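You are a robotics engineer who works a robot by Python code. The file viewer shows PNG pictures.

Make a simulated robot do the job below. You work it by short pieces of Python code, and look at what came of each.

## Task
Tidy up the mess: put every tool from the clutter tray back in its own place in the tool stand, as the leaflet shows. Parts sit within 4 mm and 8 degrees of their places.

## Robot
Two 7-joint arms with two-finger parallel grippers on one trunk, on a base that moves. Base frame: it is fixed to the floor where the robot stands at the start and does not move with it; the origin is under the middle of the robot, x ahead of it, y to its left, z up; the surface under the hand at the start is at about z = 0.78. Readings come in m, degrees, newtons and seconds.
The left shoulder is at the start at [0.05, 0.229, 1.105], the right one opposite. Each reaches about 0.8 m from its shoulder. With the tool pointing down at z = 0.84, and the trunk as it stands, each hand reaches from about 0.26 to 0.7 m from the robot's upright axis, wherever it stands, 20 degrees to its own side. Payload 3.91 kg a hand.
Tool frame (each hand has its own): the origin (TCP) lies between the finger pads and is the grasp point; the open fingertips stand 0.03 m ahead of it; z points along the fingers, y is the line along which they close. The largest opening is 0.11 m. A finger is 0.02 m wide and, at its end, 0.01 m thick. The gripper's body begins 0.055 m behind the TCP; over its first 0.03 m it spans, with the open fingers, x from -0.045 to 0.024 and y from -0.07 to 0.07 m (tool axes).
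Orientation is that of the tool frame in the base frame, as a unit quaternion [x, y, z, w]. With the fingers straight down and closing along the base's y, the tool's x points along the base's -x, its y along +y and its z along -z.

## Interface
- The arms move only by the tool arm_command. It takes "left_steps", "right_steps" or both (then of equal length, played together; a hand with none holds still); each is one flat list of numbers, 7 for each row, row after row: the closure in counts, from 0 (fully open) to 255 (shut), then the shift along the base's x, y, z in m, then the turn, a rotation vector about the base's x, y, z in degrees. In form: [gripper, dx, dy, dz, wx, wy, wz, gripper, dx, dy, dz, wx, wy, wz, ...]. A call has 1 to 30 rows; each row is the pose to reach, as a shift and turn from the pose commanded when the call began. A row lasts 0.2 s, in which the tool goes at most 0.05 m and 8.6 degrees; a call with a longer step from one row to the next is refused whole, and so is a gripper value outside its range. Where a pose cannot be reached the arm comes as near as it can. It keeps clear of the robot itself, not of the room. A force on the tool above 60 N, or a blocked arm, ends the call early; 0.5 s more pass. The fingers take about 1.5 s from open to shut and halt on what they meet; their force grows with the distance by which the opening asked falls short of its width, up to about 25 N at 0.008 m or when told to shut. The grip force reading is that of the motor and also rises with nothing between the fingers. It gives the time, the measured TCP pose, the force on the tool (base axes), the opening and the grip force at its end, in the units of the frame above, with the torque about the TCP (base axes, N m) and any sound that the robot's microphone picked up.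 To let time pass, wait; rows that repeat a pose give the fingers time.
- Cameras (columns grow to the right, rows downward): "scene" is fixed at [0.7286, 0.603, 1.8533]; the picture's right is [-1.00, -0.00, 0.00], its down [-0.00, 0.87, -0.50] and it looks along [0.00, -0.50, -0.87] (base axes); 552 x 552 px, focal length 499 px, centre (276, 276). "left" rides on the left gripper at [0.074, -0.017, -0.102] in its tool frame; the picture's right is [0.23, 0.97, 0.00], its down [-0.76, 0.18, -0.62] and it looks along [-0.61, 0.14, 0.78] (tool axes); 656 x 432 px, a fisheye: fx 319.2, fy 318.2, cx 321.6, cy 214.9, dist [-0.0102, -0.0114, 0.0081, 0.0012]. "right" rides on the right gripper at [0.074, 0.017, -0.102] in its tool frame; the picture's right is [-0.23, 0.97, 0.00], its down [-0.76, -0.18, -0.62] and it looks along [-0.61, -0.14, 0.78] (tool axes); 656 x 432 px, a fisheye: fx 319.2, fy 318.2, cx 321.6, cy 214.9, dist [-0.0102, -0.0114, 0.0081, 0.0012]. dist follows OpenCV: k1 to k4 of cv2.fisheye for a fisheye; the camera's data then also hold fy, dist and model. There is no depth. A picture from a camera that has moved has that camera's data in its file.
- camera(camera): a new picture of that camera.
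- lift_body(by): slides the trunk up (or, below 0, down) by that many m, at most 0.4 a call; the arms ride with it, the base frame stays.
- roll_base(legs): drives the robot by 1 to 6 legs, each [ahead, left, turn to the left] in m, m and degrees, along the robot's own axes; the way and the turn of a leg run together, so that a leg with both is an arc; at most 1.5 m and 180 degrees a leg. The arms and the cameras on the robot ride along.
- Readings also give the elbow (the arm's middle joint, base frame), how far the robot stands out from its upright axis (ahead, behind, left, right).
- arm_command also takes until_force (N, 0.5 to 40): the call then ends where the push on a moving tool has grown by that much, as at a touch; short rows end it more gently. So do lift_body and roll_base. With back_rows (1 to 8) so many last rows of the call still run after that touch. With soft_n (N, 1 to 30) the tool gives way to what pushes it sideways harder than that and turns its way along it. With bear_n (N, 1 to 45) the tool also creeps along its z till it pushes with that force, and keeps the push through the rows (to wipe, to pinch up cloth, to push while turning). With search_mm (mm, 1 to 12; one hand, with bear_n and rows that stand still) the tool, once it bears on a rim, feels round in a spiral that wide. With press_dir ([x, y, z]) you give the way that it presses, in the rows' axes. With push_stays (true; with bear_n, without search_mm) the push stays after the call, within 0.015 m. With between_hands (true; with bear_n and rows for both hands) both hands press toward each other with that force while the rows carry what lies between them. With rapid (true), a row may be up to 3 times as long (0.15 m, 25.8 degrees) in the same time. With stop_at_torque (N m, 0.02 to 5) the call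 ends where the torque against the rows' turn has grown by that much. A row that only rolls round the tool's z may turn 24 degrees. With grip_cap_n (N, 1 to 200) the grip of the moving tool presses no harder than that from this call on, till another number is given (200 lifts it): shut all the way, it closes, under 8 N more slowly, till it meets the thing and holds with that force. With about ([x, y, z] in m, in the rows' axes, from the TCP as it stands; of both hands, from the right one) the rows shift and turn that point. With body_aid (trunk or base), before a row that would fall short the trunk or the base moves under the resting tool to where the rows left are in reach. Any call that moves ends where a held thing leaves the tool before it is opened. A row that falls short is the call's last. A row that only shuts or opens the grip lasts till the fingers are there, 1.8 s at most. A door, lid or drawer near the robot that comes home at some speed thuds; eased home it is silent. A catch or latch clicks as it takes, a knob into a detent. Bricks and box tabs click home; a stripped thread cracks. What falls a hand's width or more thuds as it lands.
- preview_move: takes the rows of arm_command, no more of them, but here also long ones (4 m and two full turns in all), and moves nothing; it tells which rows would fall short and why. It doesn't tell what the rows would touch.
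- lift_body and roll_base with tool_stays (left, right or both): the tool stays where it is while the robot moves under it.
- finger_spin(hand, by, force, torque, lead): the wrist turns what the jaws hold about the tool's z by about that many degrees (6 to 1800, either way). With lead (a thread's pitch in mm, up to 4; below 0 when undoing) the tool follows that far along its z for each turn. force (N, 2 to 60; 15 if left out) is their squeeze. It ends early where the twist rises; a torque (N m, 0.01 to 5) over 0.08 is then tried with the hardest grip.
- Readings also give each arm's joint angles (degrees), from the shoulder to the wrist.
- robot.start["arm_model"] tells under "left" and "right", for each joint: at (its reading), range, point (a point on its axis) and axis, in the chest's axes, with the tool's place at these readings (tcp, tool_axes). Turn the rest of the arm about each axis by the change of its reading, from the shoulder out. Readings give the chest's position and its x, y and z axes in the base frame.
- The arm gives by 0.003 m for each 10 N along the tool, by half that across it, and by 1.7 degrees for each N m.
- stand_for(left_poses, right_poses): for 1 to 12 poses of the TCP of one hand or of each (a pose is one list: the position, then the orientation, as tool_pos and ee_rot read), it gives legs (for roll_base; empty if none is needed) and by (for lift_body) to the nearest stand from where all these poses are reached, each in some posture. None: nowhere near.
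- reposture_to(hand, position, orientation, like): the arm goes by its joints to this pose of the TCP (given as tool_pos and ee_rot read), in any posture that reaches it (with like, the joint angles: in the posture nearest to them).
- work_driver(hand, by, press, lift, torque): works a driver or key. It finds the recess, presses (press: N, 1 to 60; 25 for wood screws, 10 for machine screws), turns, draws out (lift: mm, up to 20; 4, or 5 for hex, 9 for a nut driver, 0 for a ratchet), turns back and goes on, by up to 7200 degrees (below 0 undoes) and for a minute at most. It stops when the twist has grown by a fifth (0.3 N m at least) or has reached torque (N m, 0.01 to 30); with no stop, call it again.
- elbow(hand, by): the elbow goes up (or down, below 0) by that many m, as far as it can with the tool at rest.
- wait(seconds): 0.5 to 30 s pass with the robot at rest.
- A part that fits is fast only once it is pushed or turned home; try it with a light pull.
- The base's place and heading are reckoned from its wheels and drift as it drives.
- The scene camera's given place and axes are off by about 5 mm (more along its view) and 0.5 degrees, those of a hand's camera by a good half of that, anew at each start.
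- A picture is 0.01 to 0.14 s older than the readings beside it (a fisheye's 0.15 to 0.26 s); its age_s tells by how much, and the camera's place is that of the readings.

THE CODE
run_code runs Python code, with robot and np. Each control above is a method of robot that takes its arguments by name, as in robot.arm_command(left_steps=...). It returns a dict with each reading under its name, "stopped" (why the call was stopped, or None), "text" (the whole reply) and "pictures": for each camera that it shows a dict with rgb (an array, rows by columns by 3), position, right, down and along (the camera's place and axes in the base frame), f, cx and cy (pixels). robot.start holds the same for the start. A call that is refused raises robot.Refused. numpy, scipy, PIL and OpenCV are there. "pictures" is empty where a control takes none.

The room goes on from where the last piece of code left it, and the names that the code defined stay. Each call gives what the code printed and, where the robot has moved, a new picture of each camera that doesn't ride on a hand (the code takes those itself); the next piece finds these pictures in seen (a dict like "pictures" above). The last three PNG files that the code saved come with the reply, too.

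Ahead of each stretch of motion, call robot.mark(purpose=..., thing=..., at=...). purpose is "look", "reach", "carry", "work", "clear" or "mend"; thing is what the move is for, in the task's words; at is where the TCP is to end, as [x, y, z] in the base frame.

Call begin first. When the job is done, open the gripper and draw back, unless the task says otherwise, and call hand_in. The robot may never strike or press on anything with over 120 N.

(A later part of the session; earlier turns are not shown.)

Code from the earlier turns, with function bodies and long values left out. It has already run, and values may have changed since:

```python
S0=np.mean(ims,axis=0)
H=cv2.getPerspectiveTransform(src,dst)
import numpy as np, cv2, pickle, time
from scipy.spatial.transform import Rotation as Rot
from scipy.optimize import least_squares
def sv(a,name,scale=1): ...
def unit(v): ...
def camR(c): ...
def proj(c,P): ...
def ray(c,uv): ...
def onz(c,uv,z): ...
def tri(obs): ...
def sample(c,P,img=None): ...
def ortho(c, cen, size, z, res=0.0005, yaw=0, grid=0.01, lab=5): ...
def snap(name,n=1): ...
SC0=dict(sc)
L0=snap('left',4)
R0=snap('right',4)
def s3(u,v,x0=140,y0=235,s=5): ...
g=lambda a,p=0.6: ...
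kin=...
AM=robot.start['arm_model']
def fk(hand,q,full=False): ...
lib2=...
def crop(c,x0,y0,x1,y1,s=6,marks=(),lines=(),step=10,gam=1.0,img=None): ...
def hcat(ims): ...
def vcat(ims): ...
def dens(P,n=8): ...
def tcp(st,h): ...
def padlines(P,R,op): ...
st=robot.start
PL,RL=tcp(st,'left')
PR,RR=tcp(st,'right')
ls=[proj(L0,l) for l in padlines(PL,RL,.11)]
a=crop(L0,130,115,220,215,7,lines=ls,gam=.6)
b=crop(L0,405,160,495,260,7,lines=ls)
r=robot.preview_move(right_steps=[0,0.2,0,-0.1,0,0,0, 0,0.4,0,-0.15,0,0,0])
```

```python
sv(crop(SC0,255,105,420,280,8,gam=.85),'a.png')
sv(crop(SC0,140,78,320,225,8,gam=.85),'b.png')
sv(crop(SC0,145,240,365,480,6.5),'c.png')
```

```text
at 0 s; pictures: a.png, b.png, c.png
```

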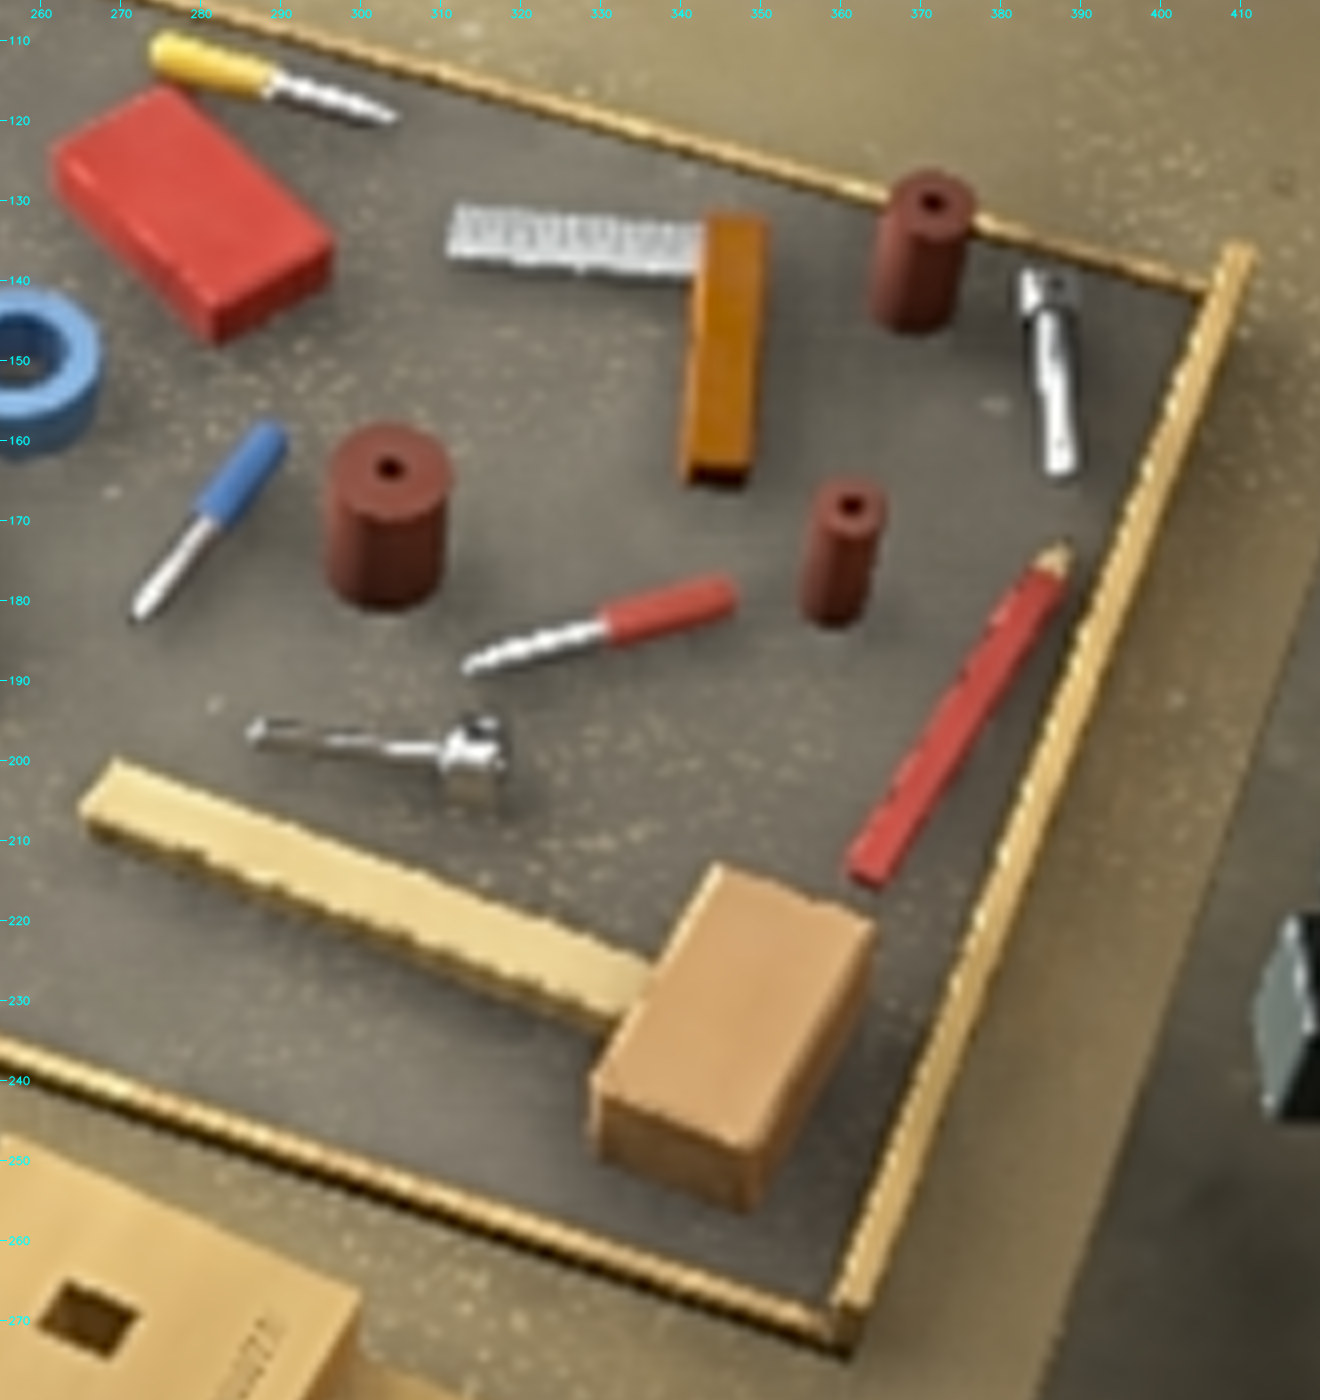

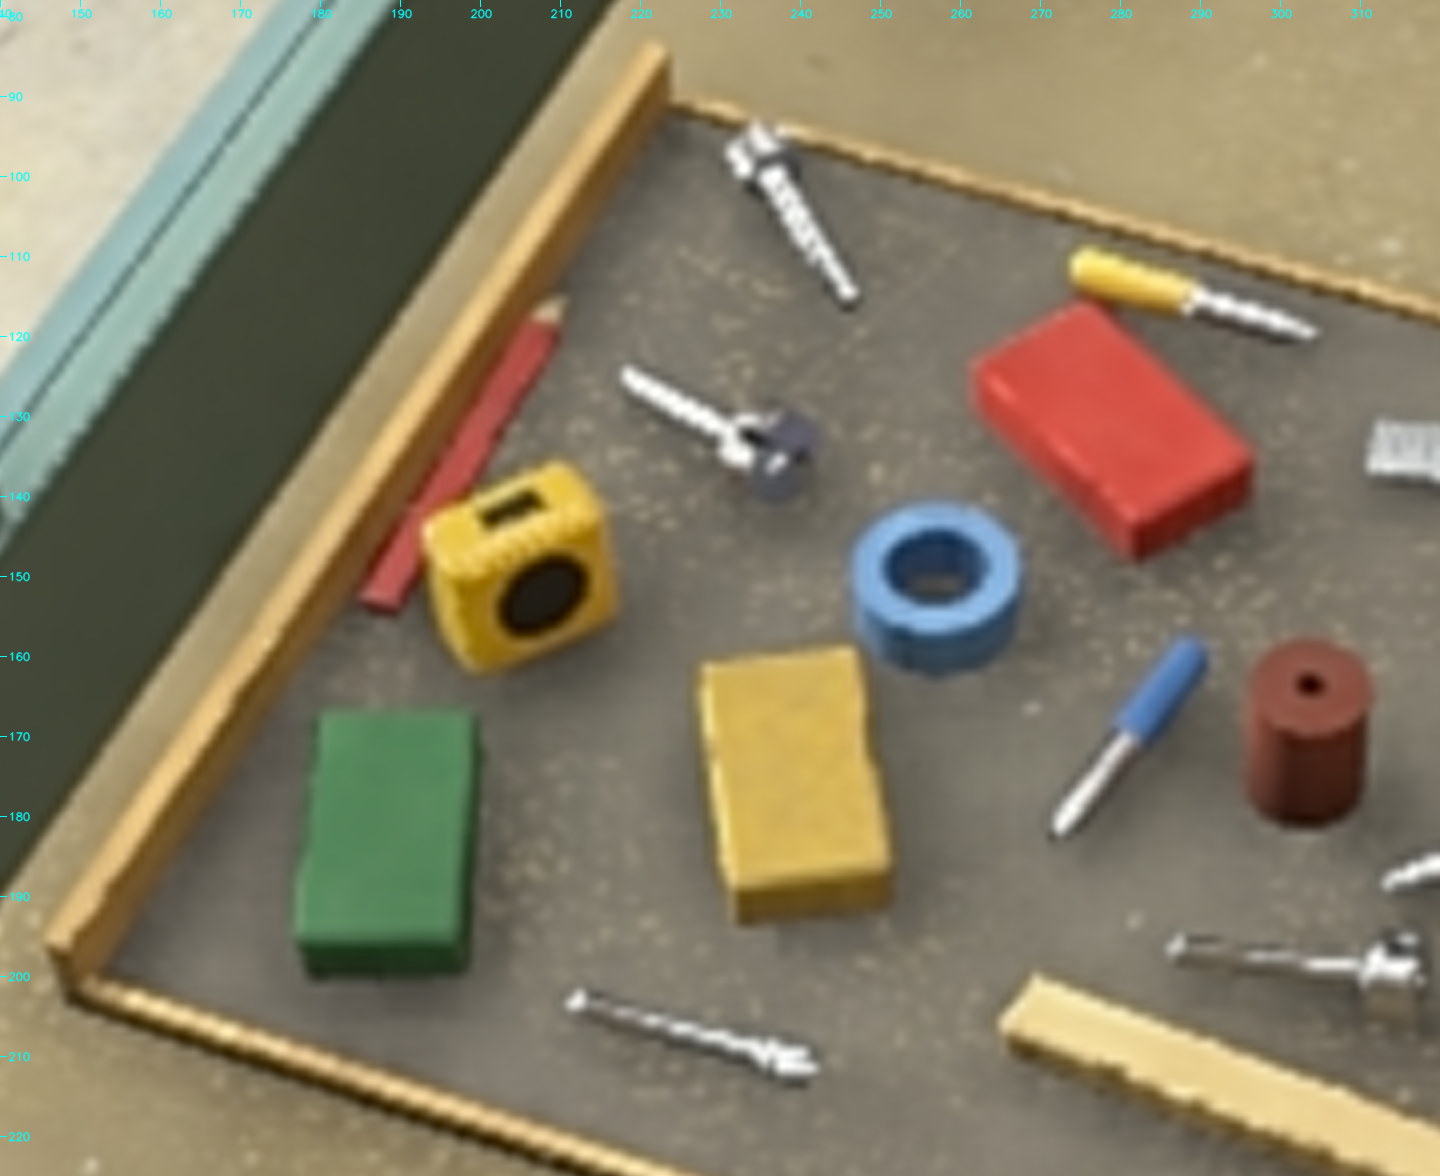

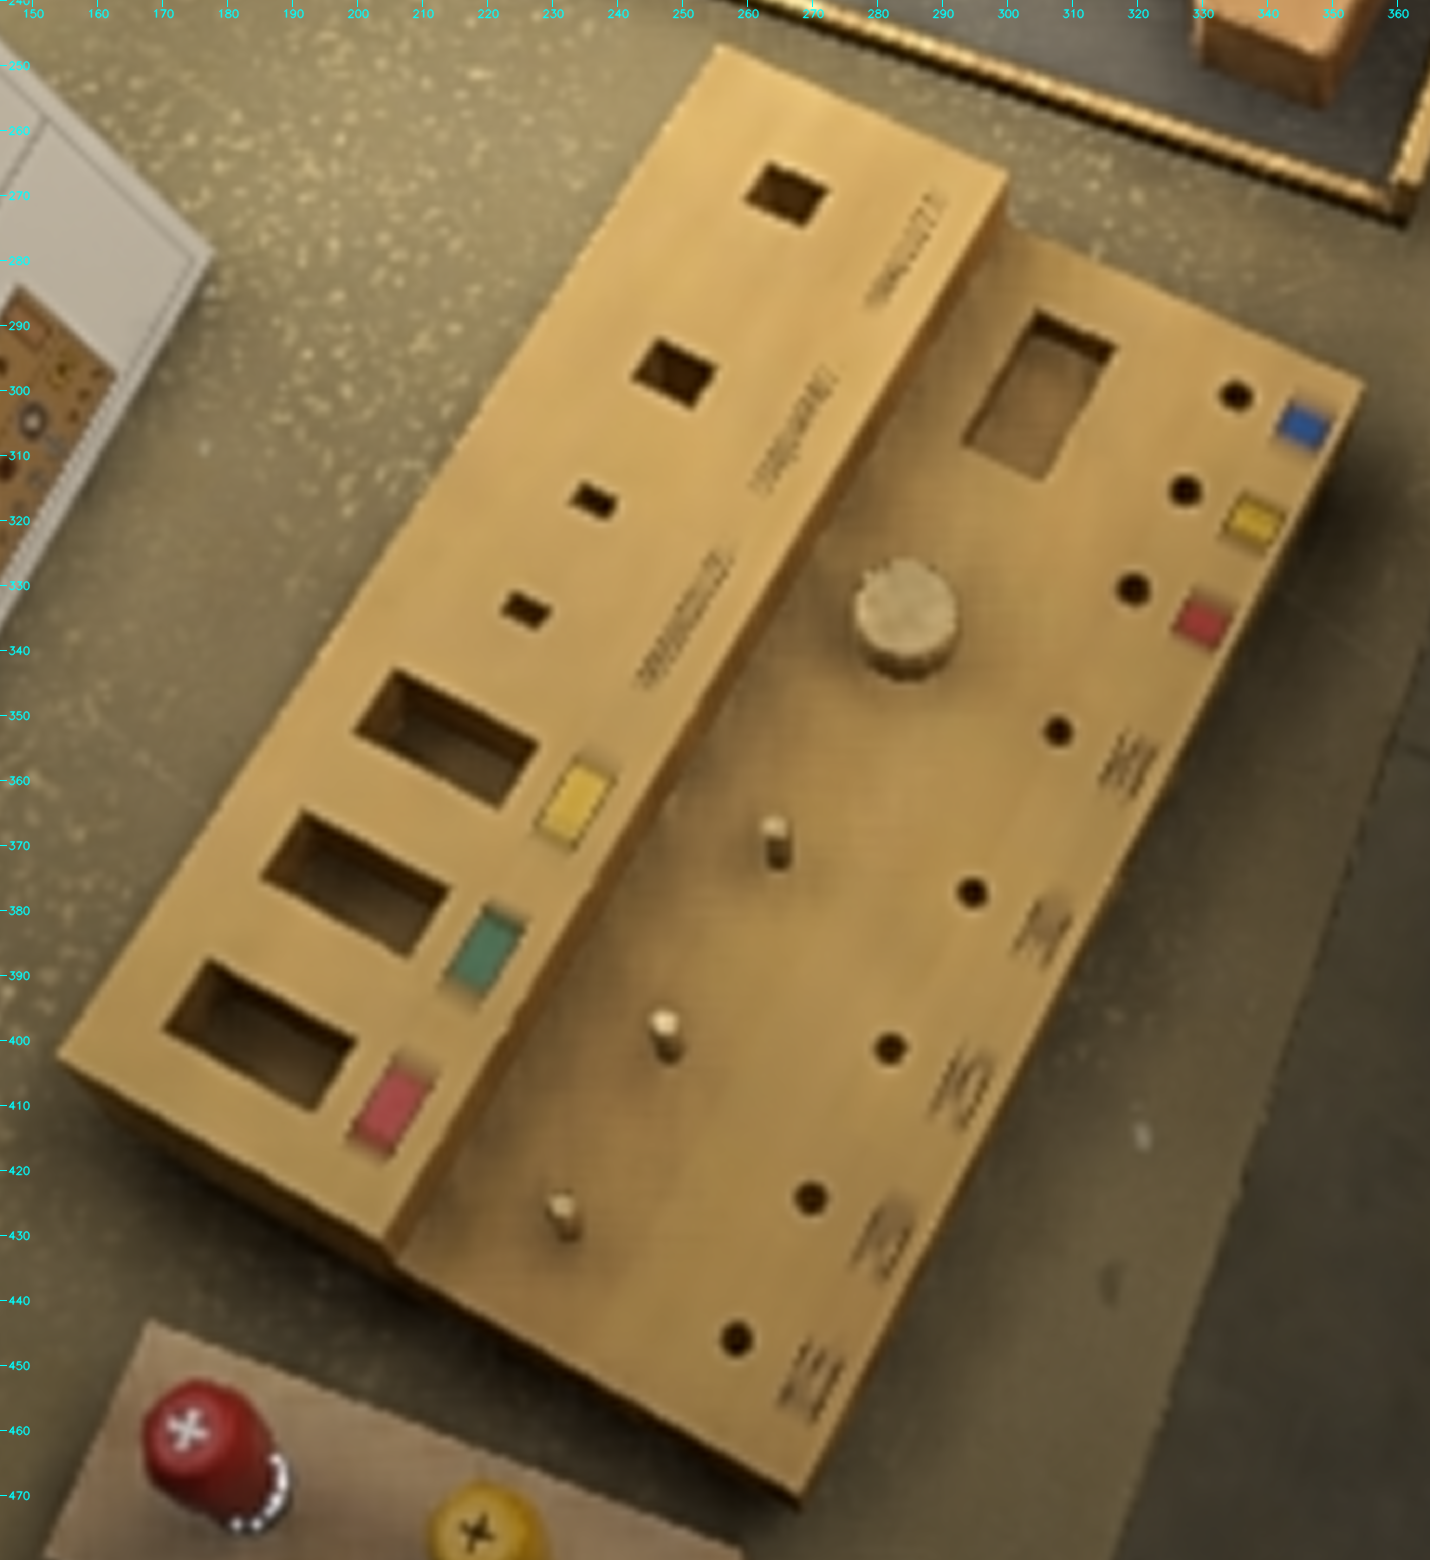

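```python
def cp(o,s): return lambda u,v:np.array([o[0]+u/s,o[1]+v/s])
ss=cp((145,240),6.5); rb=cp((500,130),7); lc=cp((0,0),5); sa=cp((255,105),8); ra=cp((200,70),6); sb=cp((140,78),8); l2=cp((0,0),2)
OBS={ # name: {cam: uv}
'nB':dict(S=ss(1236,396),R=rb(616,416),L=lc(1323,831)),'nY':dict(S=ss(1185,491),R=rb(693,457),L=lc(1450,916)),'nR':dict(S=ss(1134,589),R=rb(763,494),L=l2(628,399)),
'b5':dict(S=ss(1058,732),R=rb(846,541),L=l2(689,440)),'b4':dict(S=ss(973,893),R=rb(925,586),L=l2(747.5,480)),'b3':dict(S=ss(890,1049),R=rb(987,624),L=l2(794.5,512)),
'b2':dict(S=ss(811,1198),R=rb(1038,654),L=l2(832,538)),'b1':dict(S=ss(737,1339),L=l2(862,558)),
'lFR':dict(S=ss(1365,384),R=rb(643,260),L=lc(1327,671)),'tFR':dict(R=rb(547,170),L=lc(1353,612)),
'pFR':dict(S=ss(1117,346),R=rb(521,562),L=lc(1235,945)),'pFL':dict(S=ss(1043,480),R=rb(636,607),L=lc(1410,1055)),'pBL':dict(S=ss(962,441),R=rb(571,696),L=lc(1348,1122)),'pBR':dict(S=ss(1037,309),R=rb(456,655),L=lc(1178,1015)),
'uFR':dict(S=ss(1008,176),L=lc(1028,1098)),'uFL':dict(S=ss(385,1243),R=rb(982,967)),'uBL':dict(S=ss(57,1054),R=rb(790,1180)),
'pen2':dict(S=ss(594,501),R=rb(589,1043)),'pen1':dict(S=ss(526,611),R=rb(653,1055)),'sY':dict(S=ss(447.5,738),R=rb(718,1063)),'sG':dict(S=ss(356,883),R=rb(784,1074)),'sR':dict(S=ss(261,1035),R=rb(841,1083)),
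'tpeg':dict(S=ss(906,612),R=rb(752,743)),'peg3':dict(S=ss(775,828),R=rb(876,803)),'peg2':dict(S=ss(664,1022),R=rb(951,836)),'peg1':dict(S=ss(562,1208),R=rb(1016,862)),
'dM':dict(S=sa(933,203),R=ra(297,673)),'dS':dict(S=sa(852,506),R=ra(987,700),L=lc(133,434)),'dL':dict(S=sa(390,468),L=lc(191,855)),
'roll':dict(S=sb(936,566),L=lc(192,1059)),'redtip':dict(S=sa(462,668),R=ra(1166,986),L=lc(338,745)),'bluetip':dict(S=sa(134,621),L=lc(360,996)),
'm1':dict(S=sa(875,922),L=lc(543,460)),'m2':dict(S=sa(750,1148),L=lc(820,635)),'m3':dict(S=sa(592,1078),L=lc(750,770)),'m4':dict(S=sa(718,864),L=lc(496,600)),
'bl1':dict(S=sa(457,205),R=ra(400,1103)),'bl2':dict(S=sa(446,255),R=ra(489,1103)),
'q1':dict(S=sa(706,214),R=ra(310,868)),'q2':dict(S=sa(768,216),R=ra(294,800)),'q3':dict(S=sa(752,465),R=ra(790,765)),'q4':dict(S=sa(686,463),R=ra(795,826)),
'yeltip':dict(S=sa(398,118),R=ra(283,1158)),'tab1':dict(S=np.array([1328/3,288/3]),R=l2(149,98)),'tab2':dict(S=np.array([880/3,1654/3]),L=l2(1023,497)),
'spot':dict(S=sa(995,404),R=ra(500,413)),
}
planes={'z1':['nB','nY','nR','b5','b4','b3','b2','b1','lFR','pFR','pFL','pBL','pBR'],'z2':['uFR','uFL','uBL','pen2','pen1','sY','sG','sR'],'zt':['tFR','tab1'],'zd':['dM','dS','dL']}
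def adj(c,x):  # x: shift in camera axes (m), rotvec in camera axes (rad)
    R=camR(c); R2=R@Rot.from_rotvec(x[3:]).as_matrix(); d=dict(c); d['position']=c['position']+R@x[:3]; d['right'],d['down'],d['along']=R2.T; return d
C0=dict(S=SC0,L=L0,R=R0); names=list(OBS)
P0=np.array([tri([(C0[k],uv) for k,uv in OBS[n].items()])[0] for n in names])
fo={'R':[(1,-1,(201.7,174.8)),(-1,-1,(216.3,205.5)),(1,1,(434.2,128.8)),(-1,1,(436.5,165.5))],'L':[(1,-1,(202.3,129.5)),(-1,-1,(201,165.5)),(1,1,(433.3,175.2)),(-1,1,(418,205.3))]}
def res(x,ret=False):
    C={k:adj(C0[k],x[6*i:6*i+6]) for i,k in enumerate('SLR')}; tz,hw,ho=x[18:21]; zs=x[21:25]; P=x[25:].reshape(-1,3); r=[]
    for n,p in zip(names,P):
        for k,uv in OBS[n].items(): r+=list((proj(C[k],p)-uv)/0.4)
    for z,l in zip(zs,planes.values()): r+=[(P[names.index(n),2]-z)/0.0004 for n in l]
    for k,(Pt,Rt) in dict(L=(PL,RL),R=(PR,RR)).items():
        for sx,sy,uv in fo[k]: r+=list((proj(C[k],Pt+Rt@[sx*hw,sy*ho,tz])-uv)/0.7)
    for Pt,Rt,q,uv in [(PR,RR,[-hw,-ho,tz],(440.3,84.7)),(PR,RR,[hw,-ho,tz],(431.5,85))][:0]+[(PR,RR,[0,-ho,tz],(436.0,84.9)),(PR,RR,[0,ho+.007,tz],(443.7,121.6)),(PL,RL,[0,ho+.007,tz],(430.3,296))]:
        r+=list((proj(C['S'],Pt+Rt@q)-uv)/0.8)
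    r+=list(x[0:6]/[.004,.004,.008,.007,.007,.007])+list(x[6:12]/([.0022]*3+[.004]*3))+list(x[12:18]/([.0022]*3+[.004]*3))+[(tz-.03)/.004,(hw-.01)/.0007,(ho-.055)/.0005]
    if ret: return C,P
    return np.array(r)
x0=np.r_[np.zeros(18),.03,.01,.055,.84,.87,.8,.85,P0.ravel()]
s=least_squares(res,x0,loss='soft_l1',x_scale=0.001); x=s.x
print(s.cost,len(s.fun)); print(x[:18].reshape(3,6)*[1e3,1e3,1e3,57.3,57.3,57.3],x[18:25])
cov=np.linalg.inv(s.jac.T@s.jac); print(np.sqrt(np.diag(cov))[:25]*1e3)
C,P=res(x,True); PT=dict(zip(names,P))
for n in names: print(n,PT[n],[np.round(proj(C[k],PT[n])-uv,1) for k,uv in OBS[n].items()])
X0=x[:25].copy(); SCc=C['S']
```

```text
31.530528226882815 281
[[-5.9581  8.7274 -3.3686 -0.128  -0.2442 -0.3314]
 [ 2.5358  0.7226 -0.7127 -0.0453  0.0522  0.1901]
 [ 2.2421 -0.4138  2.1894  0.0713 -0.1774 -0.5124]] [0.026  0.0097 0.056  0.829  0.8634 0.7854 0.8432]
[3.9533 3.181  3.876  2.795  3.3589 2.3079 0.4404 1.1942 1.4814 2.7447 2.3307 1.5235 0.349  1.1929 1.5413 2.8228 1.6575 1.6223 1.9398 0.1777 0.4587 2.1542
 2.3775 2.4377 2.2582]
nB [0.6059 0.0918 0.829 ] [array([-0.1,  0.1]), array([0.1, 0. ]), array([-0.1, -0.1])]
nY [0.6251 0.1291 0.829 ] [array([0. , 0.1]), array([0.1, 0. ]), array([-0.1, -0. ])]
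nR [0.6442 0.1664 0.829 ] [array([-0.1,  0.2]), array([-0. ,  0.1]), array([-0. , -0.1])]
b5 [0.6709 0.218  0.8289] [array([ 0.1, -0. ]), array([-0. ,  0.1]), array([0., 0.])]
b4 [0.6997 0.2738 0.829 ] [array([ 0., -0.]), array([-0.1,  0.1]), array([ 0.1, -0. ])]
b3 [0.7264 0.3252 0.8289] [array([ 0.1, -0.1]), array([-0.1, -0. ]), array([0.1, 0.1])]
b2 [0.7507 0.3722 0.829 ] [array([ 0., -0.]), array([-0.2,  0.1]), array([0.1, 0. ])]
b1 [0.7724 0.4145 0.8289] [array([ 0.1, -0.1]), array([0.1, 0.2])]
lFR [0.56   0.0864 0.8289] [array([-0.1,  0. ]), array([ 0.2, -0.1]), array([-0.1,  0. ])]
tFR [0.5613 0.0875 0.7854] [array([-0.1,  0.1]), array([ 0.1, -0.1])]
pFR [0.6473 0.072  0.8289] [array([-0.1, -0. ]), array([ 0.2, -0.1]), array([-0.1,  0.1])]
pFL [0.6745 0.1258 0.829 ] [array([-0. ,  0.2]), array([-0.1,  0. ]), array([-0.1, -0.1])]
pBL [0.7031 0.1113 0.8291] [array([-0.2,  0.3]), array([-0.1,  0.1]), array([-0.1, -0.4])]
pBR [0.6752 0.0577 0.829 ] [array([0.1, 0.1]), array([-0., -0.]), array([-0. ,  0.1])]
uFR [0.6864 0.0222 0.8633] [array([ 0.2, -0.1]), array([0.1, 0.1])]
uFL [0.8774 0.3946 0.8633] [array([-0.2, -0.2]), array([ 0.5, -0.3])]
uBL [0.9822 0.3398 0.8635] [array([0. , 0.1]), array([-0.4, -0.2])]
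pen2 [0.827  0.1512 0.8633] [array([0.1, 0.1]), array([-0. ,  0.1])]
pen1 [0.8476 0.191  0.8634] [array([-0.1, -0. ]), array([ 0. , -0.1])]
sY [0.87   0.2355 0.8633] [array([ 0., -0.]), array([0.1, 0.1])]
sG [0.8952 0.2844 0.8634] [array([0. , 0.1]), array([-0.1,  0. ])]
sR [0.9202 0.333  0.8634] [array([0., 0.]), array([-0.1,  0. ])]
tpeg [0.7223 0.1834 0.8481] [array([-0.1, -0.1]), array([ 0. , -0.1])]
peg3 [0.7637 0.2618 0.8546] [array([0.1, 0.1]), array([-0.1,  0.1])]
peg2 [0.797 0.325 0.855] [array([0., 0.]), array([-0.,  0.])]
peg1 [0.8254 0.3827 0.8573] [array([-0., -0.]), array([ 0., -0.])]
dM [ 0.4806 -0.4355  0.8432] [array([-0. ,  0.2]), array([-0.1,  0. ])]
dS [ 0.519  -0.297   0.8431] [array([-0., -0.]), array([0. , 0.1]), array([-0. , -0.1])]
dL [ 0.672  -0.3118  0.8432] [array([0., 0.]), array([-0.,  0.])]
roll [ 0.8004 -0.3883  0.8174] [array([-0. ,  0.1]), array([-0.1,  0. ])]
redtip [ 0.6469 -0.2623  0.8013] [array([-0.1, -0.3]), array([ 0.1, -0.2]), array([0. , 0.1])]
bluetip [ 0.7573 -0.2807  0.8024] [array([ 0. , -0.3]), array([ 0.2, -0. ])]
m1 [ 0.5239 -0.1287  0.8417] [array([-0. , -0.3]), array([ 0.1, -0. ])]
m2 [ 0.5672 -0.0462  0.8377] [array([0. , 0.1]), array([-0.,  0.])]
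m3 [ 0.6134 -0.0717  0.8337] [array([0.1, 0.7]), array([-0.2,  0. ])]
m4 [ 0.5702 -0.1558  0.8331] [array([-0. ,  0.2]), array([-0.1,  0. ])]
bl1 [ 0.6433 -0.4746  0.8037] [array([0., 0.]), array([-0.,  0.])]
bl2 [ 0.6479 -0.4497  0.8039] [array([-0. , -0.1]), array([ 0., -0.])]
q1 [ 0.5544 -0.4665  0.8092] [array([-0.1, -0.3]), array([ 0.1, -0.1])]
q2 [ 0.5323 -0.462   0.8117] [array([0., 0.]), array([-0.,  0.])]
q3 [ 0.5464 -0.3439  0.814 ] [array([-0.3, -0.7]), array([ 0.1, -0.2])]
q4 [ 0.5678 -0.3471  0.8091] [array([-0.1, -0.2]), array([ 0. , -0.1])]
yeltip [ 0.6634 -0.5198  0.7991] [array([0.1, 0.9]), array([-0.2,  0.2])]
tab1 [ 0.2224 -0.6479  0.7853] [array([ 3.5, -0.3]), array([0.2, 0.2])]
tab2 [0.7032 0.5955 0.7839] [array([-0., -0.]), array([ 0., -0.])]
spot [ 0.4543 -0.3886  0.7944] [array([0.1, 0.1]), array([-0.,  0.])]
at 0 s; pictures: none, as the robot has not moved
```

```python
ZT,ZF,Z1,Z2=0.785,0.793,0.829,0.8634
vv=unit((PT['uBL']-PT['uFL'])[:2]); uu=unit((PT['nB']-PT['b1'])[:2]); print('yaw v',np.degrees(np.arctan2(vv[1],vv[0])),'yaw from u',np.degrees(np.arctan2(uu[1],uu[0]))+90)
U=np.array([uu[0],uu[1],0]); V=np.array([-uu[1],uu[0],0]); O=PT['lFR'].copy(); O[2]=0
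suv=lambda p:np.round(np.array([(p-O)@U,(p-O)@V,p[2]-ZT])*1e3,1)
for n in names[:26]: print(n,suv(PT[n]))
for n,pts in dict(mallet=[(769,162),(831,190),(806,228),(744,199)],square=[(658,338),(719,368),(693,410),(632,378)],yel=[(395,667),(541,743),(500,809),(354,733)],gr=[(304,810),(451,888),(409,957),(260,878)],red=[(210,958),(358,1041),(314,1113),(162,1029)],pen2=[(582,481),(620,499),(607,522),(568,502)],pen1=[(514,590),(553,609),(539,632),(500,612)],uBR=[(717,43)]).items():
    print(n,[suv(onz(SCc,ss(*p),Z2))[:2] for p in pts])
print('lFL',suv(onz(SCc,ss(800,1500),Z1)))
e1=PT['tab2'][:2]; e0=onz(C['R'],l2(149,98),ZT)[:2]; B=np.r_[unit(e1-e0),0]; A=np.array([B[1],-B[0],0]); D0=e1@A[:2]; YT=np.degrees(np.arctan2(A[1],A[0])); print('table yaw',YT,'d',D0,'b range',e0@B[:2],e1@B[:2])
ab=lambda p:np.round(np.array([p[:2]@A[:2]-D0,p[:2]@B[:2]]),3)
cen=A*(D0+0.36)+B*(-0.07)
im,to3=ortho(SCc,cen,(0.7,0.62),ZF+0.005,res=0.0005,yaw=YT)
for a in np.arange(0.05,0.7,0.05):
    v=int(700-(a-0.36)/0.0005); cv2.line(im,(0,v),(30,v),(0,255,255),1); cv2.putText(im,'%.2f'%a,(32,v+4),0,0.5,(0,255,255),1)
for b in np.arange(-0.35,0.24,0.05):
    u=int(620-(b+0.07)/0.0005); cv2.line(im,(u,0),(u,30),(0,255,255),1); cv2.putText(im,'%.2f'%b,(u-20,45),0,0.5,(0,255,255),1)
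sv(im,'top.png')
```

```text
yaw v -27.627709504765395 yaw from u -27.297298623891095
nB [-25.8  38.3  44. ]
nY [-67.8  38.3  44. ]
nR [-109.7   38.2   44. ]
b5 [-167.7   38.2   43.9]
b4 [-230.6   38.2   44. ]
b3 [-288.5   38.3   43.9]
b2 [-341.3   38.4   44. ]
b1 [-388.9   38.3   43.9]
lFR [ 0.   0.  43.9]
tFR [-1.5  0.7  0.4]
pFR [-27.2  84.2  43.9]
pFL [-87.5  83.6  44. ]
pBL [-87.7 115.7  44.1]
pBR [-27.2 115.6  44. ]
uFR [ -0.8 141.8  78.3]
uFL [-419.4  140.8   78.3]
uBL [-418.7  259.    78.5]
pen2 [-179.9  207.5   78.3]
pen1 [-224.8  207.6   78.4]
sY [-274.7  207.1   78.3]
sG [-329.7  207.1   78.4]
sR [-384.3  207.    78.4]
tpeg [-160.6   99.8   63.1]
peg3 [-249.3  100.6   69.6]
peg2 [-320.7  101.2   70. ]
peg1 [-385.    99.9   72.3]
mallet [array([-36.1, 219.6]), array([-35.9, 194.6]), array([-53.7, 195.1]), array([-53.6, 220. ])]
square [array([-116.1,  219.4]), array([-116.4,  195.1]), array([-134.6,  195.1]), array([-133.8,  219.6])]
yel [array([-261.9,  235. ]), array([-262.1,  179.6]), array([-287.4,  179.8]), array([-287.5,  234.6])]
gr [array([-317. ,  234.8]), array([-316.9,  179.9]), array([-342. ,  179.9]), array([-342.4,  234.9])]
red [array([-371.4,  234.5]), array([-371.8,  179.8]), array([-396.8,  179.8]), array([-397. ,  235.1])]
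pen2 [array([-175.4,  215. ]), array([-175.2,  200.4]), array([-184.6,  200. ]), array([-184.3,  215.2])]
pen1 [array([-220.3,  214.8]), array([-220.1,  199.9]), array([-229.3,  199.8]), array([-229.2,  214.8])]
uBR [array([ -0.7, 260.5])]
lFL [-420.7   -0.6   44. ]
table yaw -21.15178462534228 d 0.44092943586733535 b range -0.5246764128405924 0.8090929778382498
at 0 s; pictures: top.png
```

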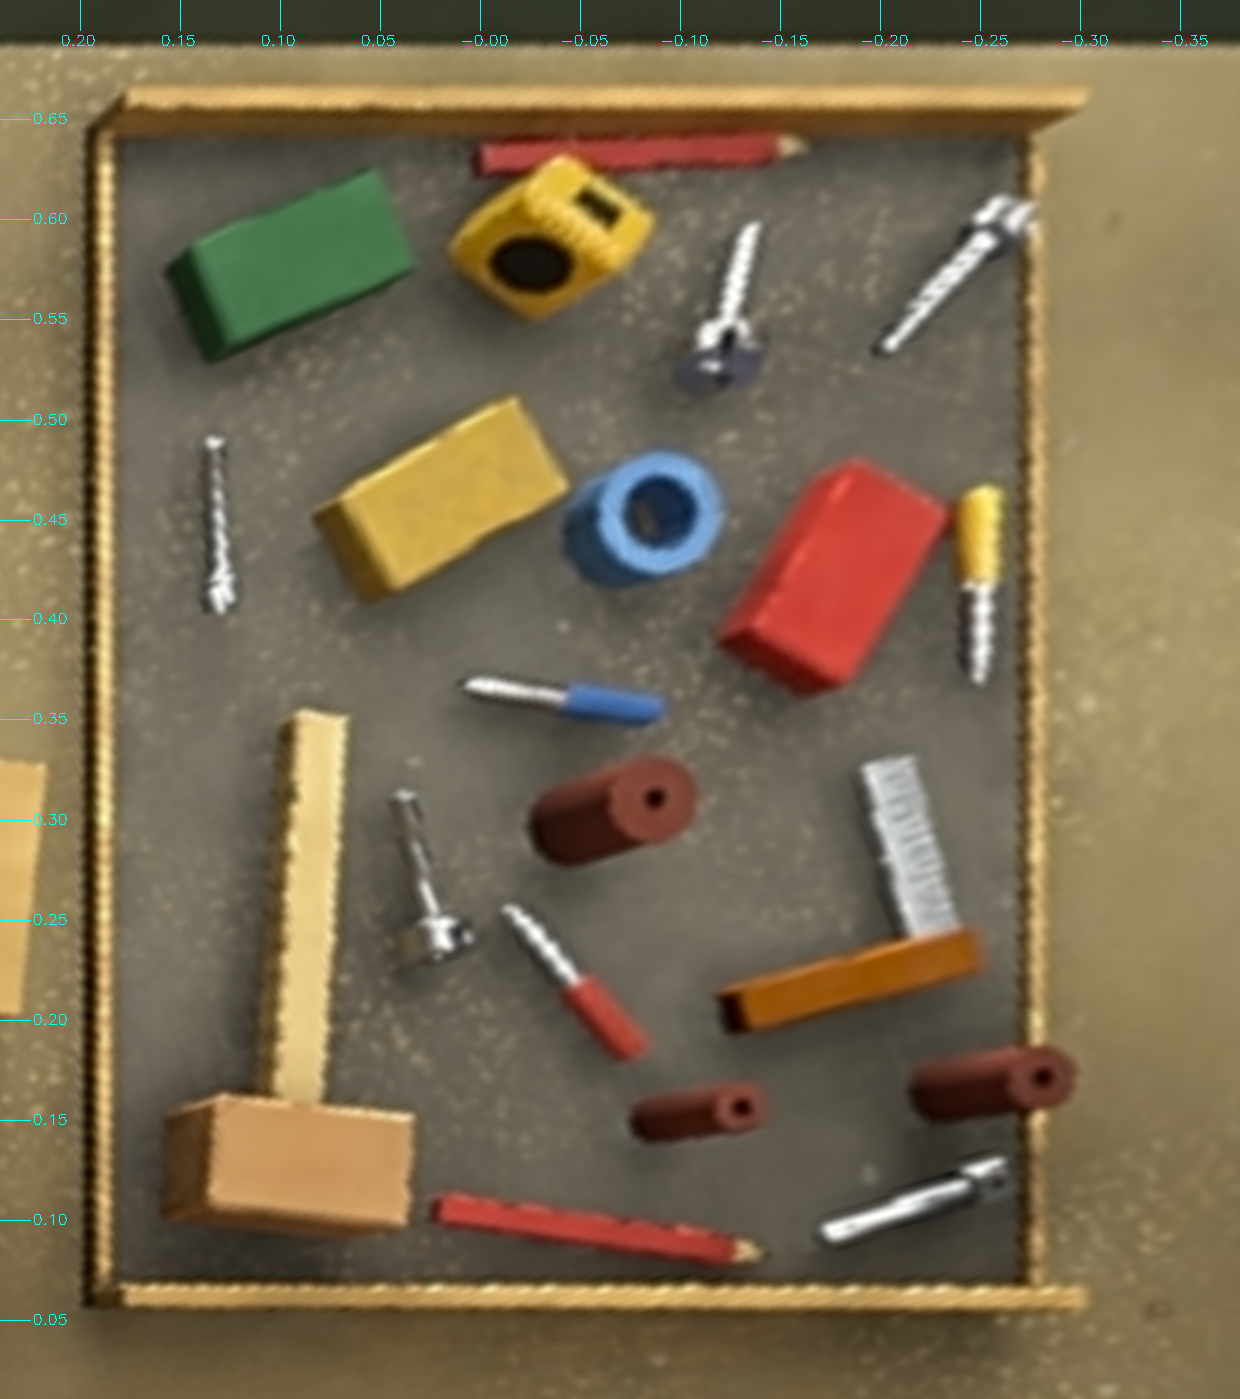

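```python
ikc=r'''
LIM=np.array(AM['left']['range'])
def _r(ax,t):
    t=np.asarray(t,float); c,s=np.cos(t),np.sin(t); R=np.zeros(t.shape+(3,3)); i,j,k={'x':(0,1,2),'y':(1,2,0),'z':(2,0,1)}[ax]
    R[...,i,i]=1;R[...,j,j]=c;R[...,k,k]=c;R[...,j,k]=-s;R[...,k,j]=s; return R
E0=np.array([.02,0,-.31]);F0=np.array([-.02,0,-.30]);TD=np.diag([-1.,1,-1])
SW=np.radians(np.arange(-30,131,5.))
def ik(hand,P,R,sw=SW):
    """P,R in chest frame. returns q[n,7] (deg), elbow[n,3], wrist, swivel[n], margin[n]; swivel 0 = elbow down, 90 = out"""
    s=1 if hand=='left' else -1; S=np.array([.05,s*.229,0]); W=P-R[:,2]*.19; d=W-S; L=np.linalg.norm(d)
    l1,l2=np.linalg.norm(E0),np.linalg.norm(F0); off=np.arctan(.02/.31)+np.arctan(.02/.30)
    c=(L*L-l1*l1-l2*l2)/(2*l1*l2)
    if abs(c)>1: return None
    q4=np.arccos(c)+off; Re=_r('y',-q4); w0=E0+Re@F0; n0=w0/L; p0=unit(E0-(E0@n0)*n0); F_0=np.c_[n0,p0,np.cross(n0,p0)]
    n=d/L; dn=unit(np.array([0,0,-1.])+n[2]*n); out=np.cross(n,dn)*s
    p=np.cos(sw)[:,None]*dn+np.sin(sw)[:,None]*out
    F=np.stack([np.broadcast_to(n,p.shape),p,np.cross(n,p)],-1); Rs=F@F_0.T; El=S+Rs@E0
    # Rs=Ry(a)Rx(b)Rz(c)
    b=np.arcsin(np.clip(-Rs[:,1,2],-1,1)); a=np.arctan2(Rs[:,0,2],Rs[:,2,2]); cc=np.arctan2(Rs[:,1,0],Rs[:,1,1])
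    Rw=np.swapaxes(Rs@Re,1,2)@(R@TD)
    be=np.arccos(np.clip(Rw[:,2,2],-1,1)); al=np.arctan2(Rw[:,1,2],Rw[:,0,2]); ga=np.arctan2(Rw[:,2,1],-Rw[:,2,0])
    Q=[]
    for sh in ((a,b,cc),(a+np.pi,np.pi-b,cc+np.pi)):
        for wr in ((al,be,ga),(al+np.pi,-be,ga+np.pi)):
            Q.append(np.c_[-sh[0],s*sh[1],s*sh[2],np.full(len(sw),q4),s*wr[0],-wr[1],s*wr[2]])
    Q=(np.degrees(np.vstack(Q))+180)%360-180
    mg=np.minimum(Q-LIM[:,0],LIM[:,1]-Q).min(1)
    return Q,np.tile(El,(4,1)),W,np.tile(np.degrees(sw),4),mg
'''
exec(ikc); open('kin.py','w').write(kin+ikc)
for h in ('left','right'):
    P,R=fk(h,AM[h]['at']); Q,El,W,sw,mg=ik(h,P,R,np.radians(np.arange(0,150,.5))); i=np.argmin(np.abs(Q-AM[h]['at']).sum(1)); print(h,Q[i],sw[i],El[i])
Zh=np.array([0,0,1.])
def T(a,b,z=0): return A*(a+D0)+B*b+Zh*z
def SP(u,v,z): return O+U*u/1e3+V*v/1e3+Zh*z
# parts: grasp point, direction to the top end (in table frame)
def td(a,b): return unit(A*a+B*b)
PARTS={
'mallet':(T(.128,.104,.814),td(-1,.05),SP(-44.9,207.4,1.04)),
'square':(T(.222,-.19,.803),td(.27,-.96),SP(-125.3,207.4,.905)),
'penN':(T(.095,-.05,.797),td(-.13,-1),SP(-179.9,207.4,.90)),
'penF':(T(.618,-.11,.797),td(0,-1),SP(-224.8,207.4,.93)),
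'yel':(T(.447,.047,.804),td(-.47,.88),SP(-274.7,207.4,.90)),
'grn':(T(.568,.12,.804),td(-.37,.93),SP(-329.7,207.4,.90)),
'red':(T(.40,-.157,.804),td(-.87,.5),SP(-384.3,207.4,.90)),
'bitA':(T(.43,.131,.798),td(-1,-.03),SP(-388.9,38.3,.87)),
'bitD':(T(.115,-.23,.80),td(.35,-.94),SP(-341.3,38.3,.87)),
'bitC':(T(.585,-.24,.802),td(.72,-.69),SP(-288.5,38.3,.87)),
'bitE':(T(.262,.029,.804),td(-.97,-.22),SP(-230.6,38.3,.87)),
'bitB':(T(.55,-.122,.806),td(-.97,.22),SP(-167.7,38.3,.87)),
'nB':(T(.357,-.067,.80),td(-.12,-1),SP(-25.8,38.3,.87)),
'nY':(T(.44,-.248,.80),td(1,-.02),SP(-67.8,38.3,.87)),
'nR':(T(.20,-.063,.80),td(-.75,-.66),SP(-109.7,38.3,.87)),
}
def toolR(z,x): z=unit(z); x=unit(x-(x@z)*z); return np.c_[x,np.cross(z,x),z]
def pickpose(g,t,al,cam):  # cam=+1: camera on the top side
    a=np.radians(al); R=toolR(-np.cos(a)*Zh-np.sin(a)*t,cam*t); return g-R[:,2]*.018,R
def placepose(g,n,al,cam): # n: horizontal direction from part to wrist
    a=np.radians(al); R=toolR(-np.cos(a)*n-np.sin(a)*Zh,cam*Zh); return g-R[:,2]*.018,R
def chest(base):
    a,b,psi,h=base; return T(a,b,1.1034+h),_r('z',np.radians(psi+YT))
def amin(psi,h=0,m=0.025):
    kx=.07+.125*np.sqrt(max(0.178-h,0)/.178); c,s=np.cos(np.radians(psi)),abs(np.sin(np.radians(psi)))
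    return -(max((kx-.06)*c+.135*s+.068,-.06*c+.15*s+.10,.15*c+.1*s)+m)
def feas(hand,base,P,R,ret=False,Lmax=.595):
    c,Rc=chest(base); r=ik(hand,Rc.T@(P-c),Rc.T@R)
    if r is None: return None if ret else 0
    Q,El,W,sw,mg=r; s=1 if hand=='left' else -1
    if np.linalg.norm(W-[.05,s*.229,0])>Lmax: return None if ret else 0
    ok=(mg>6)&(sw>=10)&(sw<=115)&(El[:,2]+c[2]>.93)&(Q[:,1]<100)
    for f in (0,.5,1):
        p=El*(1-f)+W*f; ok&=np.hypot(np.maximum(p[:,0]-.13,0),np.maximum(np.abs(p[:,1])-.15,0))>.08
    if ret: return Q[ok],sw[ok],mg[ok]
    return len(set(sw[ok]))
def rng(hand,psi,P,R,h=0,da=0):
    bs=[b for b in np.arange(-.9,1.0,.025) if feas(hand,(amin(psi,h)-da,b,psi,h),P,R)>=3]
    return '%5.2f..%5.2f%s'%(bs[0],bs[-1],'*' if len(bs)<round((bs[-1]-bs[0])/.025)+1 else ' ') if bs else '     -       '
for hand,psis in (('right',(0,25,45,65)),('left',(0,-25,-45,-65))):
    print(hand,psis,[round(amin(p),3) for p in psis])
    for n,(g,t,gp) in PARTS.items():
        al=30; back=n in('mallet','square','penN','penF','yel','grn','red')
        print('%7s'%n,' | '.join(rng(hand,p,*pickpose(g,t,al,1))+' > '+rng(hand,p,*placepose(gp,-U if back else unit(-V+(U if hand=='right' else -U)*.8),al,1)) for p in psis))
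```

```text
left [ 109.0982   31.981   -85.3833   90.5079  -73.2381  104.2593 -118.6501] 91.0 [0.3079 0.3763 0.091 ]
right [  97.8024   68.5509  -68.0405  114.1011  105.6834 -115.1265   49.6103] 75.0 [ 0.1784 -0.5107  0.0251]
right (0, 25, 45, 65) [np.float64(-0.228), np.float64(-0.272), np.float64(-0.284), np.float64(-0.272)]
 mallet -0.05.. 0.88* >  0.88.. 0.98  | -0.20.. 0.85* >  0.90.. 0.98  | -0.32.. 0.80* >  0.90.. 0.98  | -0.40.. 0.70* >  0.85.. 0.98 
 square -0.42.. 0.33  >  0.90.. 0.98  | -0.52.. 0.33  >  0.90.. 0.98  | -0.62.. 0.15  >  0.93.. 0.98  | -0.72..-0.22  >  0.95.. 0.98 
   penN -0.32.. 0.58  >  0.95.. 0.98  | -0.47.. 0.55* >  0.98.. 0.98  | -0.57..-0.17  >  0.98.. 0.98  | -0.65..-0.30  >  0.93.. 0.93 
   penF      -        >      -        |      -        >      -        |      -        >      -        |      -        >  0.98.. 0.98 
    yel  0.30.. 0.45  >      -        |  0.10.. 0.55  >      -        | -0.05.. 0.58  >      -        | -0.17.. 0.55  >      -       
    grn      -        >      -        |      -        >      -        |      -        >      -        |  0.18.. 0.35  >      -       
    red -0.17.. 0.43  >      -        | -0.30.. 0.45  >      -        | -0.40.. 0.43  >      -        | -0.50.. 0.40* >      -       
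   bitA  0.08.. 0.63  >  0.98.. 0.98  | -0.02.. 0.65  >  0.28.. 0.55  | -0.15.. 0.65  >  0.15.. 0.48  | -0.25.. 0.63* >  0.05.. 0.38 
   bitD -0.50.. 0.38  >  0.93.. 0.98  | -0.62.. 0.35* >  0.23.. 0.50  | -0.72..-0.12  >  0.10.. 0.43  | -0.80..-0.40  >  0.00.. 0.33 
   bitC      -        >  0.88.. 0.98  |      -        >  0.18.. 0.45  |      -        >  0.05.. 0.38  |      -        > -0.05.. 0.25 
   bitE -0.15.. 0.70  >  0.83.. 0.98  | -0.30.. 0.68  >  0.13.. 0.38  | -0.37.. 0.65* >  0.00.. 0.30  | -0.47.. 0.60* > -0.10.. 0.18 
   bitB      -        >  0.78.. 0.98  |  0.03.. 0.15  >  0.05.. 0.33  | -0.20.. 0.25  > -0.07.. 0.25  | -0.35.. 0.25  > -0.17.. 0.93*
     nB -0.17.. 0.30  >  0.63.. 0.98  | -0.30.. 0.35  > -0.07.. 0.95* | -0.42.. 0.33  > -0.20.. 0.90* | -0.55.. 0.30  > -0.30..-0.05 
     nY      -        >  0.68.. 0.98  |      -        > -0.05.. 0.98* |      -        > -0.17.. 0.93* |      -        > -0.27.. 0.00 
     nR -0.30.. 0.58  >  0.73.. 0.98  | -0.45.. 0.58  >  0.00.. 0.98* | -0.52.. 0.53* > -0.12.. 0.98* | -0.62.. 0.48* > -0.22.. 0.88*
left (0, -25, -45, -65) [np.float64(-0.228), np.float64(-0.272), np.float64(-0.284), np.float64(-0.272)]
 mallet -0.65.. 0.28* > -0.10.. 0.60  | -0.62.. 0.43* > -0.07.. 0.73  | -0.57.. 0.55* >  0.10.. 0.80  | -0.50.. 0.63* >  0.20.. 0.93 
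 square -0.90..-0.17  >  0.00.. 0.68  | -0.90..-0.05  > -0.02.. 0.78  | -0.88.. 0.05* >  0.10.. 0.88  | -0.82.. 0.15* >  0.28.. 0.98*
   penN -0.90.. 0.00  >  0.05.. 0.73  | -0.88.. 0.15* >  0.05.. 0.83  | -0.82.. 0.28* >  0.15.. 0.93  | -0.75.. 0.35* >  0.30.. 0.98*
   penF      -        >  0.10.. 0.75  |      -        >  0.10.. 0.88  |      -        >  0.20.. 0.98  |      -        >  0.33.. 0.98*
    yel -0.17..-0.02  >  0.18.. 0.80  | -0.27.. 0.18  >  0.15.. 0.90  | -0.30.. 0.33  >  0.25.. 0.98  | -0.27.. 0.45  >  0.40.. 0.98*
    grn      -        >  0.23.. 0.85  |      -        >  0.20.. 0.95  |      -        >  0.30.. 0.98  |  0.08.. 0.25  >  0.45.. 0.98*
    red -0.65..-0.02  >  0.30.. 0.90  | -0.65.. 0.08  >  0.28.. 0.98  | -0.65.. 0.18  >  0.35.. 0.98  | -0.60.. 0.30* >  0.48.. 0.98*
   bitA -0.37.. 0.18  >  0.03.. 0.95* | -0.40.. 0.30  >  0.05.. 0.98* | -0.40.. 0.40  >  0.13.. 0.98* | -0.35.. 0.53* >  0.98.. 0.98 
   bitD -0.90..-0.17  > -0.02.. 0.90* | -0.90..-0.02* >  0.00.. 0.98* | -0.90.. 0.08* >  0.08.. 0.98* | -0.90.. 0.15* >  0.93.. 0.98 
   bitC      -        > -0.07.. 0.85* |      -        > -0.05.. 0.98* |      -        >  0.03.. 0.98* |      -        >  0.88.. 0.98 
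   bitE -0.67.. 0.18  > -0.15.. 0.80* | -0.67.. 0.30  > -0.10.. 0.93* | -0.62.. 0.40* > -0.02.. 0.98* | -0.57.. 0.50* >  0.83.. 0.98 
   bitB      -        > -0.20.. 0.18  | -0.35..-0.22  > -0.17.. 0.88* | -0.45.. 0.00  > -0.07.. 0.98* | -0.45.. 0.15  >  0.75.. 0.98 
     nB -0.65..-0.15  > -0.35.. 0.03  | -0.67..-0.02  > -0.32.. 0.73* | -0.67.. 0.08  >  0.53.. 0.85  | -0.65.. 0.20* >  0.63.. 0.95 
     nY      -        > -0.30.. 0.08  |      -        > -0.27.. 0.78* |      -        > -0.17.. 0.90* |      -        >  0.65.. 0.98 
     nR -0.85.. 0.03  > -0.27.. 0.10  | -0.82.. 0.18  > -0.22.. 0.83* | -0.80.. 0.28* > -0.12.. 0.95* | -0.72.. 0.35* >  0.70.. 0.98
at 0 s; pictures: none, as the robot has not moved
```

```python
def best(hand,base,n,als,cams=(1,-1),ns=(-U,)):
    g,t,gp=PARTS[n]; out=[]
    for al in als:
        for cam in cams:
            P,R=pickpose(g,t,al,cam); f1=min(feas(hand,base,P,R),feas(hand,base,P+[0,0,.08],R))
            f2=0
            for nn in ns:
                P,R=placepose(gp,nn,al,cam); f2=max(f2,min(feas(hand,base,P,R),feas(hand,base,P+[0,0,.06],R)))
            out.append((min(f1,f2),al,cam,f1,f2))
    return out
for h in (0,.08):
  for psi in (0,-10,-20,-30,-40):
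    for b in (-.1,-.05,0,.05,.1):
        base=(amin(psi,h),b,psi,h)
        r=[max(best('left',base,n,(20,30,40),(1,))) for n in ('mallet','square','penN')]
        if r[1][0]>0: print(h,psi,b,round(base[0],3),r)
w=cv2.warpPerspective(S0,H,(1550,1100),flags=cv2.INTER_LANCZOS4)
sv(hcat([w[140:450,760:1130],w[740:1030,200:640]]),'a.png',2)
```

```text
0.08 -40 0.05 -0.258 [(0, 40, 1, 0, 2), (2, 20, 1, 9, 2), (1, 40, 1, 4, 1)]
at 0 s; pictures: a.png
```

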